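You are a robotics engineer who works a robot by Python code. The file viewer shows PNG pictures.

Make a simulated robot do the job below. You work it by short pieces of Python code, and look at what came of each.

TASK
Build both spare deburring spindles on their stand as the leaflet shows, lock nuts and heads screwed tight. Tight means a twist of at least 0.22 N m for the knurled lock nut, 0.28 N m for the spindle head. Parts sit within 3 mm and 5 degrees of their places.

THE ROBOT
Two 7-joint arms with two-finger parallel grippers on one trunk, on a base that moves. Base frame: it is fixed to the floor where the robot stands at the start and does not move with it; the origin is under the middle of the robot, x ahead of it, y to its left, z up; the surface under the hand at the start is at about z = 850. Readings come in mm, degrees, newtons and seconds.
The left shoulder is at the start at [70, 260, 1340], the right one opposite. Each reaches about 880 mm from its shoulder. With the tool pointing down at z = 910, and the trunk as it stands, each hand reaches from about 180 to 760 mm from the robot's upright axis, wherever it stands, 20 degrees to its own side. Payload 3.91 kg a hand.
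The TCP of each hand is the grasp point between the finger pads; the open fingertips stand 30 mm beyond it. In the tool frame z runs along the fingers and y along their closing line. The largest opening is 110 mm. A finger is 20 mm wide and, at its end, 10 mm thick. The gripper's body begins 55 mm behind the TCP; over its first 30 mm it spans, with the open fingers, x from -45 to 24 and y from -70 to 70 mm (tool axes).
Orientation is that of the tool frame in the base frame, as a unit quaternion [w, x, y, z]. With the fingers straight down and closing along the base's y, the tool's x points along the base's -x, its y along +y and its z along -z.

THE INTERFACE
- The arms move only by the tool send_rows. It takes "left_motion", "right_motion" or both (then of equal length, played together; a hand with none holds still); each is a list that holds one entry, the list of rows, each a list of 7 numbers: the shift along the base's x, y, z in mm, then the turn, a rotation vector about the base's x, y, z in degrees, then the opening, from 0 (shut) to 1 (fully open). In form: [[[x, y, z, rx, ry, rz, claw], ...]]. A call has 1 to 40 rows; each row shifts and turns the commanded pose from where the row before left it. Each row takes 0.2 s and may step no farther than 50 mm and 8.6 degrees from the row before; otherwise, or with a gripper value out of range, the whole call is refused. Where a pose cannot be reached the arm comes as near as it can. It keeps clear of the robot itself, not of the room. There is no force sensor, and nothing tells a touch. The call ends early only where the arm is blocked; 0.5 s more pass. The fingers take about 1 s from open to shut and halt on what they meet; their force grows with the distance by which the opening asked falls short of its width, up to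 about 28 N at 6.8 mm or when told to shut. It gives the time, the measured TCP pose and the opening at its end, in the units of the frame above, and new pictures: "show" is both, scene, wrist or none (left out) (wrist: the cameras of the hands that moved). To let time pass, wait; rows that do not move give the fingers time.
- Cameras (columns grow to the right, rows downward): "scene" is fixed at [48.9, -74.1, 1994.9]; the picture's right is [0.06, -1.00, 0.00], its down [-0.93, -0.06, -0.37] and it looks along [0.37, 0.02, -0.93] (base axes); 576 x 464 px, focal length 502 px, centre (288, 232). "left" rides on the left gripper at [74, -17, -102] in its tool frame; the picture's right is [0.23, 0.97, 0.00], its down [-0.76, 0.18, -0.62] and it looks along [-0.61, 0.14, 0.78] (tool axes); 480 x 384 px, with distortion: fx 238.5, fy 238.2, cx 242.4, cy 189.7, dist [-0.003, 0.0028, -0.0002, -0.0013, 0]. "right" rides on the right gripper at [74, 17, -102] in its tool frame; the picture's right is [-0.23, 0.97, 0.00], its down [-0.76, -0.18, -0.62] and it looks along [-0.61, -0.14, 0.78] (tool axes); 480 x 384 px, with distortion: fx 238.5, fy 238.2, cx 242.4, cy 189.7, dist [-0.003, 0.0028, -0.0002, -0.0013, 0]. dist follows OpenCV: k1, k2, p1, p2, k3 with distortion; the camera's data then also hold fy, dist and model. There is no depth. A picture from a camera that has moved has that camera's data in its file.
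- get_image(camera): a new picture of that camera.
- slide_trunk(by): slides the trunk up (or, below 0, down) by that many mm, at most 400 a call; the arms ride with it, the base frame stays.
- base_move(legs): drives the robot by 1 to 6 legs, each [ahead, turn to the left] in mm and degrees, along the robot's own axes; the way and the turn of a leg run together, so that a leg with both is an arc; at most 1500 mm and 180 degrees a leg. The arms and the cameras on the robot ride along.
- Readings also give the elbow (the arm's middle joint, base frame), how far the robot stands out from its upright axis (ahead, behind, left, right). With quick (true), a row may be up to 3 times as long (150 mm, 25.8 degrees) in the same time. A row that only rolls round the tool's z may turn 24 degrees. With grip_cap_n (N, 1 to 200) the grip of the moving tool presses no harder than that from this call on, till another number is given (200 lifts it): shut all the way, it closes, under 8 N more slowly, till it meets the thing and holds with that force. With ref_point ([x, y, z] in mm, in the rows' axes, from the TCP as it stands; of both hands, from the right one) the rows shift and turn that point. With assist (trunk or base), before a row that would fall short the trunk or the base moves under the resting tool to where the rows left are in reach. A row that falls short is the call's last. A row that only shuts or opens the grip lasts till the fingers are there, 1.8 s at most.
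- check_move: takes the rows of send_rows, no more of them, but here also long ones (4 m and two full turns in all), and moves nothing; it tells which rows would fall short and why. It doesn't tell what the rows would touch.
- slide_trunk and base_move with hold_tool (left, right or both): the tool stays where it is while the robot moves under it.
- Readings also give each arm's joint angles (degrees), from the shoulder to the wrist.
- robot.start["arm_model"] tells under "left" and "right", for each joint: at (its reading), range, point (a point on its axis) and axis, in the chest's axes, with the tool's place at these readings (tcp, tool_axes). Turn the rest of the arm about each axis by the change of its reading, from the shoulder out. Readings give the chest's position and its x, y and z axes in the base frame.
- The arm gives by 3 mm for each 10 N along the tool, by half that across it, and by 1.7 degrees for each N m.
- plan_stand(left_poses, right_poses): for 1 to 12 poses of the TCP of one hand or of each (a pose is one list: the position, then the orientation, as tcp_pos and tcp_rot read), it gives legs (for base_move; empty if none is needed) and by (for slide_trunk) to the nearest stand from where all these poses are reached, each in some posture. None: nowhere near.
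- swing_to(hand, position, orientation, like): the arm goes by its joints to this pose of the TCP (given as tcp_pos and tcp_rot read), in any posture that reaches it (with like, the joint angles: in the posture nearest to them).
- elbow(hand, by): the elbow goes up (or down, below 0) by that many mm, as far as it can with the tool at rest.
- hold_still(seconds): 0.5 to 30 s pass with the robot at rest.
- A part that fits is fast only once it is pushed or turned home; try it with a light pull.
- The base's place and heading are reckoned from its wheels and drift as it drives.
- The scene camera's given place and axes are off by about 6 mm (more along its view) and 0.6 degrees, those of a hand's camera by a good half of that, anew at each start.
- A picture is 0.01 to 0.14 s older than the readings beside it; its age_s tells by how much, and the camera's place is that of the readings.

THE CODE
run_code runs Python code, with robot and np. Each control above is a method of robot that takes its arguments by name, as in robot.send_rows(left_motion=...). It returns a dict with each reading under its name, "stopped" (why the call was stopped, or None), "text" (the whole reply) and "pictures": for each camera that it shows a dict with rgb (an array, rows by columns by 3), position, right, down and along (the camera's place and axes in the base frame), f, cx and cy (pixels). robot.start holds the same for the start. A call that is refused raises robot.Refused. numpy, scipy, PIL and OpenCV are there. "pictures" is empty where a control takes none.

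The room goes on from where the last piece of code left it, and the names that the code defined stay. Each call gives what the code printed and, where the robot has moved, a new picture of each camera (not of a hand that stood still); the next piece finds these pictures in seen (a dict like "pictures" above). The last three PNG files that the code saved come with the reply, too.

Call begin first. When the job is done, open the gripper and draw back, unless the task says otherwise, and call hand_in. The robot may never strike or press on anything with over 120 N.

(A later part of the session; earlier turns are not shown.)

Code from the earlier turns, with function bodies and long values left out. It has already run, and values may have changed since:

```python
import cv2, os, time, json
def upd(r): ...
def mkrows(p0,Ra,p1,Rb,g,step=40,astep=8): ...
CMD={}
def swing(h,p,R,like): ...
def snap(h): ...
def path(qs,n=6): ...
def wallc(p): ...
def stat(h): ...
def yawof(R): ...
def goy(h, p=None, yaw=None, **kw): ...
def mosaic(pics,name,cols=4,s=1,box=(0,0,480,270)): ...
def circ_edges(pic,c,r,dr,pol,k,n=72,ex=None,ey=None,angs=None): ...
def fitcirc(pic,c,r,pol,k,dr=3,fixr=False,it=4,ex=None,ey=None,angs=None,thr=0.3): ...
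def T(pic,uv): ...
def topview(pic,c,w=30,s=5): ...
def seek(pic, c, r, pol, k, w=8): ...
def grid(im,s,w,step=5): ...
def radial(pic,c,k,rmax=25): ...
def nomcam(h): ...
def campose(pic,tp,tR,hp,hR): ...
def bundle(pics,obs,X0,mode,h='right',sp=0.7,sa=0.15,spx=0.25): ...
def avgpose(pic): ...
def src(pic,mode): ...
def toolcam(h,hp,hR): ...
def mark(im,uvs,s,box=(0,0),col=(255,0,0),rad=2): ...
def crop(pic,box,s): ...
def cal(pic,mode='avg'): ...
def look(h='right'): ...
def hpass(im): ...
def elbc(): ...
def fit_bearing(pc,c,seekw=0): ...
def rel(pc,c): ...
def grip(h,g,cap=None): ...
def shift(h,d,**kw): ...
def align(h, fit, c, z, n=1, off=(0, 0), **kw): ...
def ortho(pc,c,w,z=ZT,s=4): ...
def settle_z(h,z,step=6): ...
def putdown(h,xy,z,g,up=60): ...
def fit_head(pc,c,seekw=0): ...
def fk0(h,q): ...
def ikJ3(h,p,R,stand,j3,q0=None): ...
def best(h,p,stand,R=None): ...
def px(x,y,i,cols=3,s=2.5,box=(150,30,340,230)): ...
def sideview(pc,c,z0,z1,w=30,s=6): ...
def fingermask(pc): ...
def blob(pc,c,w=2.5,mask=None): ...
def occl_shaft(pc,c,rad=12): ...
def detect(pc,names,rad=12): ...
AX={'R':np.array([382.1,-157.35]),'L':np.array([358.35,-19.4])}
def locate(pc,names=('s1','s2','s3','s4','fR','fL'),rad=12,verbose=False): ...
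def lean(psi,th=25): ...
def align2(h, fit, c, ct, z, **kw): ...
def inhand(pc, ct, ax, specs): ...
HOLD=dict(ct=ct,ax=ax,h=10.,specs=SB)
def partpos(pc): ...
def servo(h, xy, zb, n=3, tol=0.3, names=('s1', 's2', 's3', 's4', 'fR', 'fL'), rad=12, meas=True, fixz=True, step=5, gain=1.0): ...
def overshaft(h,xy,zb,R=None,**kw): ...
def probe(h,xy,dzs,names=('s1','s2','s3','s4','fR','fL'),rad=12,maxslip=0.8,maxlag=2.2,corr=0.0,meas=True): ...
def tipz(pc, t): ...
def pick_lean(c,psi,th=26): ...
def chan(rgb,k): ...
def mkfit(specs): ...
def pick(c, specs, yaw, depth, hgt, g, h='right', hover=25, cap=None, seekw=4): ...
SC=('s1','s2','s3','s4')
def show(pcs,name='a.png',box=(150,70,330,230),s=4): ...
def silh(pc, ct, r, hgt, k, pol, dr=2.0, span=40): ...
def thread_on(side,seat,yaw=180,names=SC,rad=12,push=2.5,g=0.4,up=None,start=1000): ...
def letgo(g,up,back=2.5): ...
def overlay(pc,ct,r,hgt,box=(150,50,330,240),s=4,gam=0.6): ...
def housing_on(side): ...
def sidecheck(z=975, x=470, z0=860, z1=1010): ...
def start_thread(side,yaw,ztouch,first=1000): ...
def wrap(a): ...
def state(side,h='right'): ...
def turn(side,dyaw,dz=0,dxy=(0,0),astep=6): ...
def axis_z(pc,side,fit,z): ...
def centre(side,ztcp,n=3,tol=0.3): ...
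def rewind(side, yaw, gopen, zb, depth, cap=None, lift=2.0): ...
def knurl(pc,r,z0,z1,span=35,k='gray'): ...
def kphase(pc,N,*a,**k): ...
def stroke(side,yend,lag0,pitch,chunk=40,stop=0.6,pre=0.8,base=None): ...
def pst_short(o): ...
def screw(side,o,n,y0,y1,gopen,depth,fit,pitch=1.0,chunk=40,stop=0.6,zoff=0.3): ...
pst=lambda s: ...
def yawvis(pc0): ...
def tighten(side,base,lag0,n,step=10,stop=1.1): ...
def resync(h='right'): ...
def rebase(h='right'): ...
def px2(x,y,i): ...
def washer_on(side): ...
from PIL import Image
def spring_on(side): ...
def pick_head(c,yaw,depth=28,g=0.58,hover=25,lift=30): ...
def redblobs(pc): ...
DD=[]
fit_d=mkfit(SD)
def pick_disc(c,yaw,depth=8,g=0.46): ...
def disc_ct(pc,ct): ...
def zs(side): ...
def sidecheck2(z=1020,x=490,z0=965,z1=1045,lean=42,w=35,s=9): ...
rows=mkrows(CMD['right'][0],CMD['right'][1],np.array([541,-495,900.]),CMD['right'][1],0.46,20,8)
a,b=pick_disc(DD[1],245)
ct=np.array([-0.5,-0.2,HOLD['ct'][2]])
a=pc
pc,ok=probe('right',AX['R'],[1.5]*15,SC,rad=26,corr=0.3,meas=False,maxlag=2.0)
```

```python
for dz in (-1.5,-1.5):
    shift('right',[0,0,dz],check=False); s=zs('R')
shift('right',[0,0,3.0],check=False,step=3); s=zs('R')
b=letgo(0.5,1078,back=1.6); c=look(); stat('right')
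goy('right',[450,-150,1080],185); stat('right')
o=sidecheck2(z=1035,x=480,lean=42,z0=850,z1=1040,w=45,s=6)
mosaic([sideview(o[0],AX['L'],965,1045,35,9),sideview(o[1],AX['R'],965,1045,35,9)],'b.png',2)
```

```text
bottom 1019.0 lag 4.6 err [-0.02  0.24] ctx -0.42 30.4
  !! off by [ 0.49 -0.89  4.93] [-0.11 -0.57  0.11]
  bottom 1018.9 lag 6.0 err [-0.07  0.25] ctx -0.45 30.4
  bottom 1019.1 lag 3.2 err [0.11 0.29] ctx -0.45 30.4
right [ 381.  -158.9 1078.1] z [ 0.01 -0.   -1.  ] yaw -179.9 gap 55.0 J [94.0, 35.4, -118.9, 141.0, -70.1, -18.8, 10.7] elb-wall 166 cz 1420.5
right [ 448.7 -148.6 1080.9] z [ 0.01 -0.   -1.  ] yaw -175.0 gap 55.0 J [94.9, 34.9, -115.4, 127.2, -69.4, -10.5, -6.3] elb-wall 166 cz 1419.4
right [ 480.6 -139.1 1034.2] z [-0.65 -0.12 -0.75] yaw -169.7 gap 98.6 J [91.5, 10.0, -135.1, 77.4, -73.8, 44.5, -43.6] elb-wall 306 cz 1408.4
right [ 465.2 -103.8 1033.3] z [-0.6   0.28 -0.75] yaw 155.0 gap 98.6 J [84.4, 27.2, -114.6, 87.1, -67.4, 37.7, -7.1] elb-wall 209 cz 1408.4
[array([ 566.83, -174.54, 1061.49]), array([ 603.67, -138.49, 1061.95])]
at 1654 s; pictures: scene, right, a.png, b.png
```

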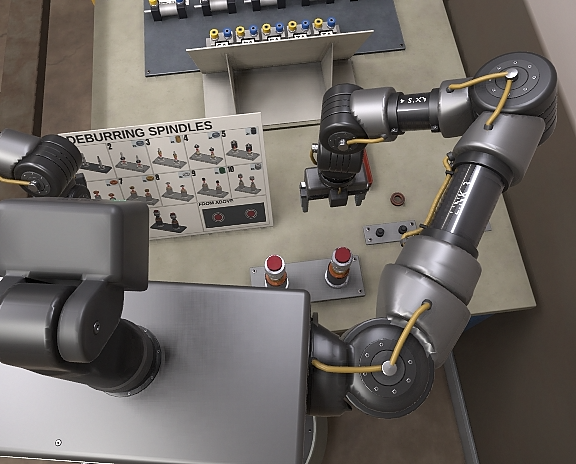

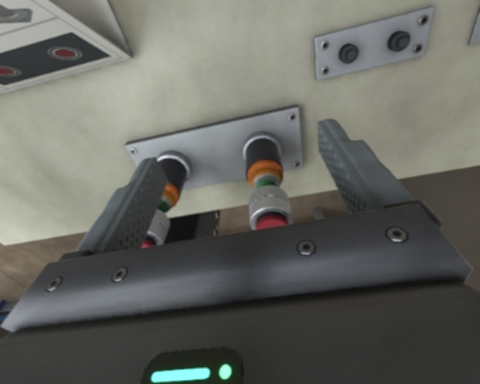

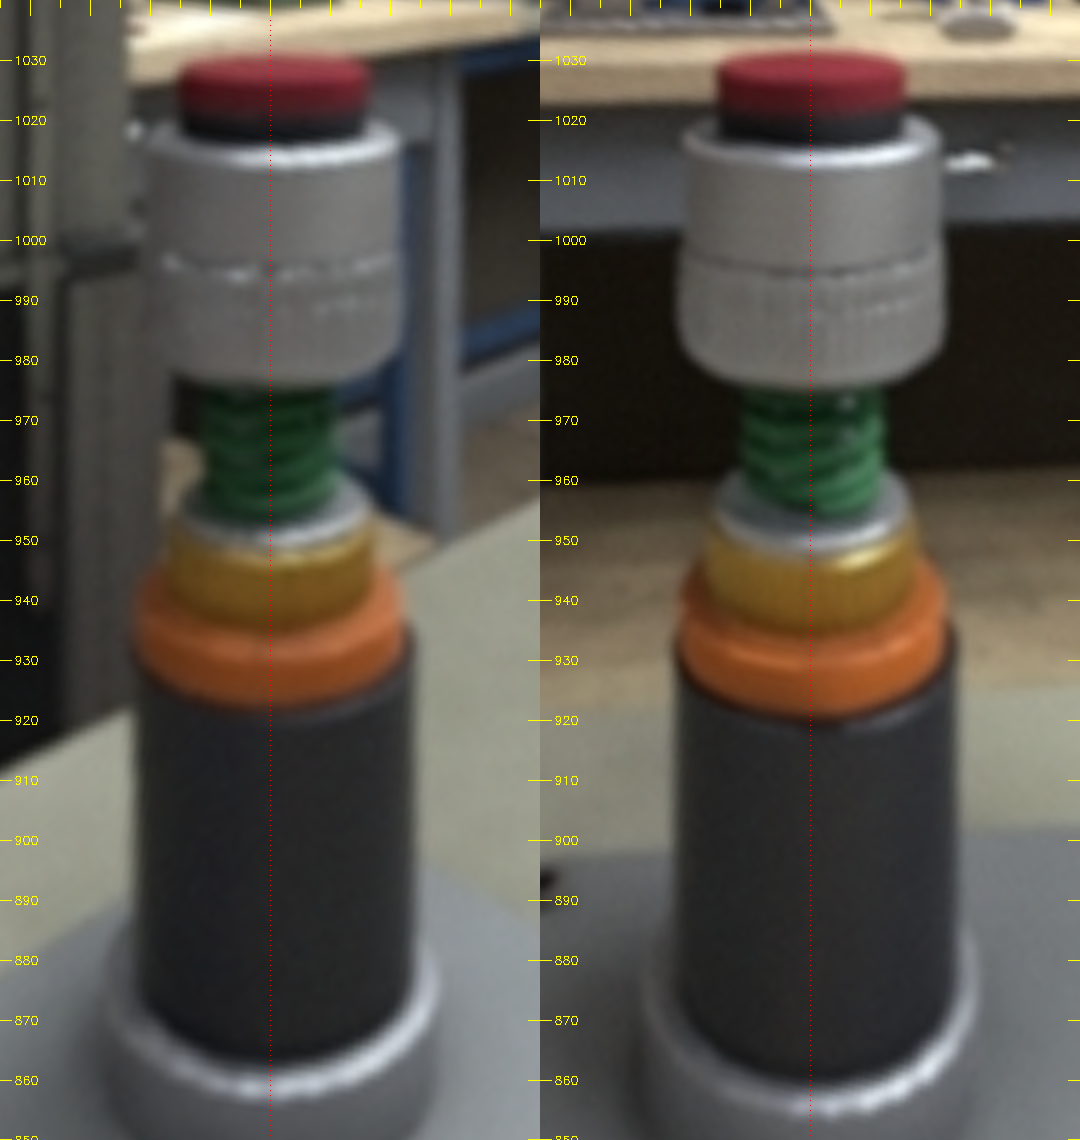

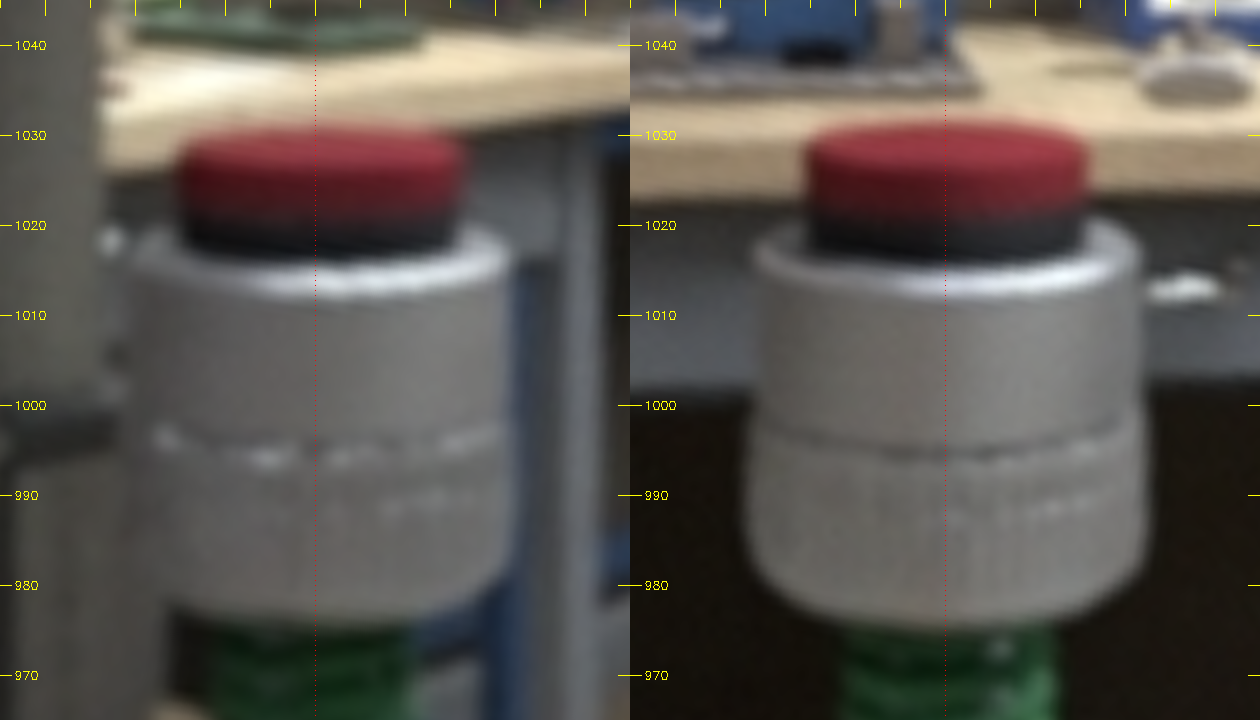

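```python
goy('right',[520,-250,1130],190,g=1.0); stat('right')
goy('left',[400,360,1110],180,g=1.0); stat('left')
grip('right',1.0); grip('left',1.0); robot.hold_still(seconds=2)
r=robot.get_image(camera='scene')['pictures']['scene']['rgb']; s0=robot.start['pictures']['scene']['rgb']
Image.fromarray(cv2.resize(np.hstack([s0,r]),None,fx=1.5,fy=1.5,interpolation=cv2.INTER_CUBIC)).save('a.png')
```

```text
right [ 519.7 -251.6 1129.7] z [ 0.01  0.   -1.  ] yaw -169.9 gap 109.5 J [107.0, 46.6, -120.8, 113.7, -68.4, 3.2, -36.3] elb-wall 115 cz 1413.6
left [ 395.8  360.3 1110.2] z [ 0. -0. -1.] yaw -179.8 gap 110.0 J [98.8, 41.6, -116.5, 142.3, -71.8, -12.1, 8.1] elb-wall 1103 cz 1421.0
at 1659 s; pictures: scene, right, left, a.png
```

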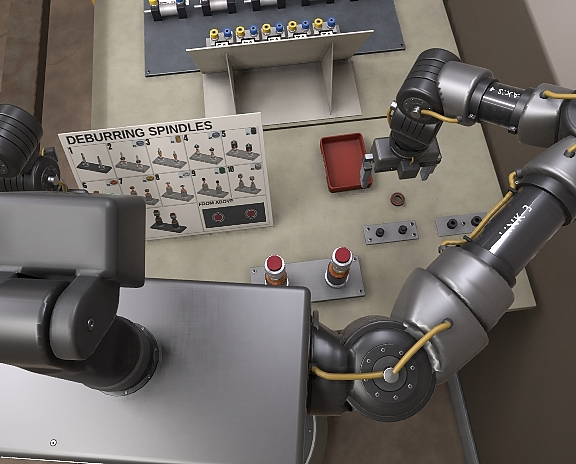

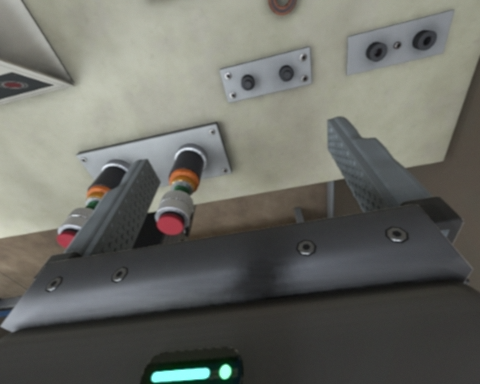

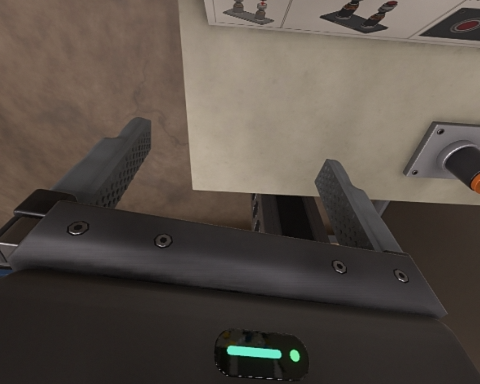

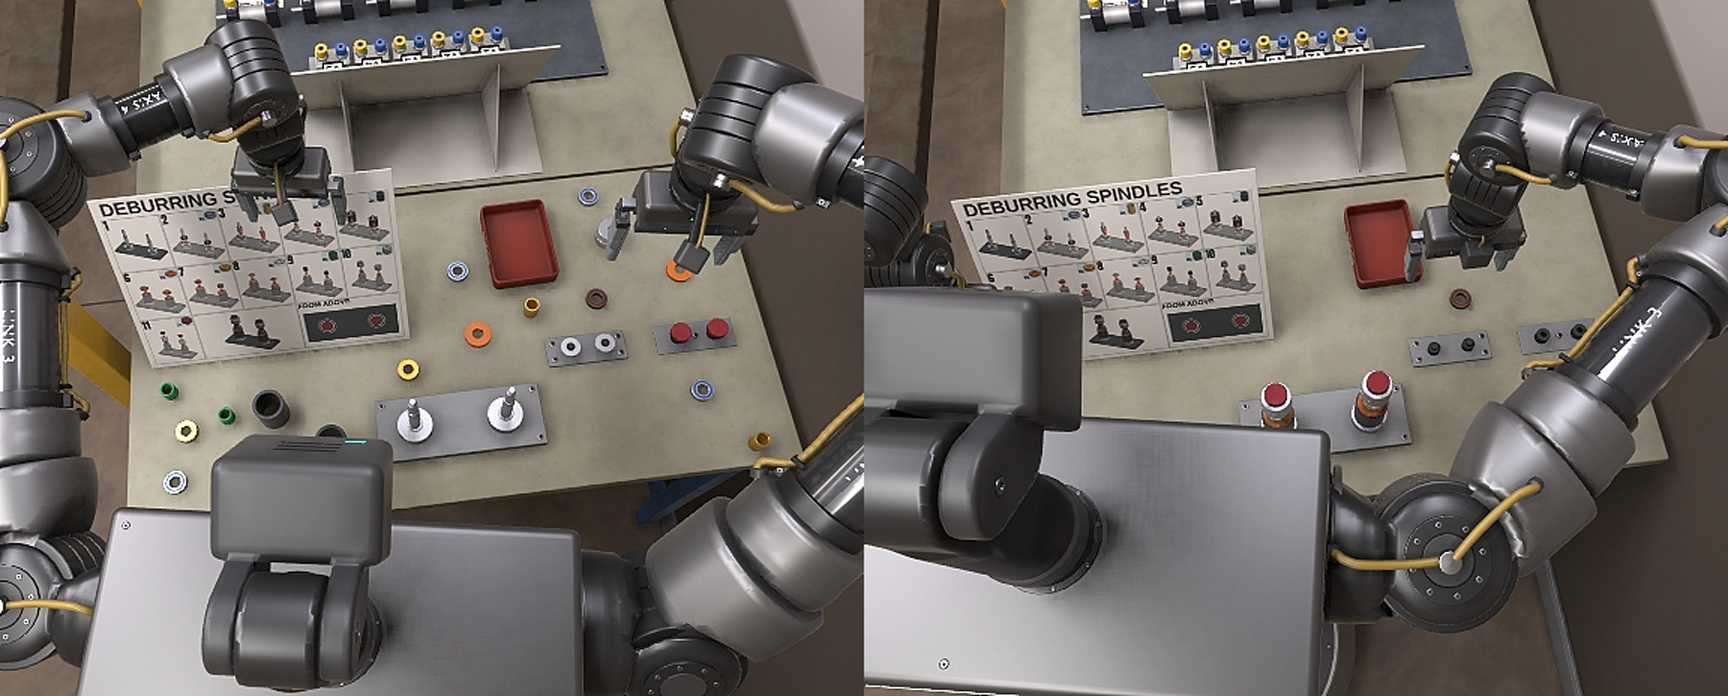

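Request:
hand_in()

```text
Handed in.
```

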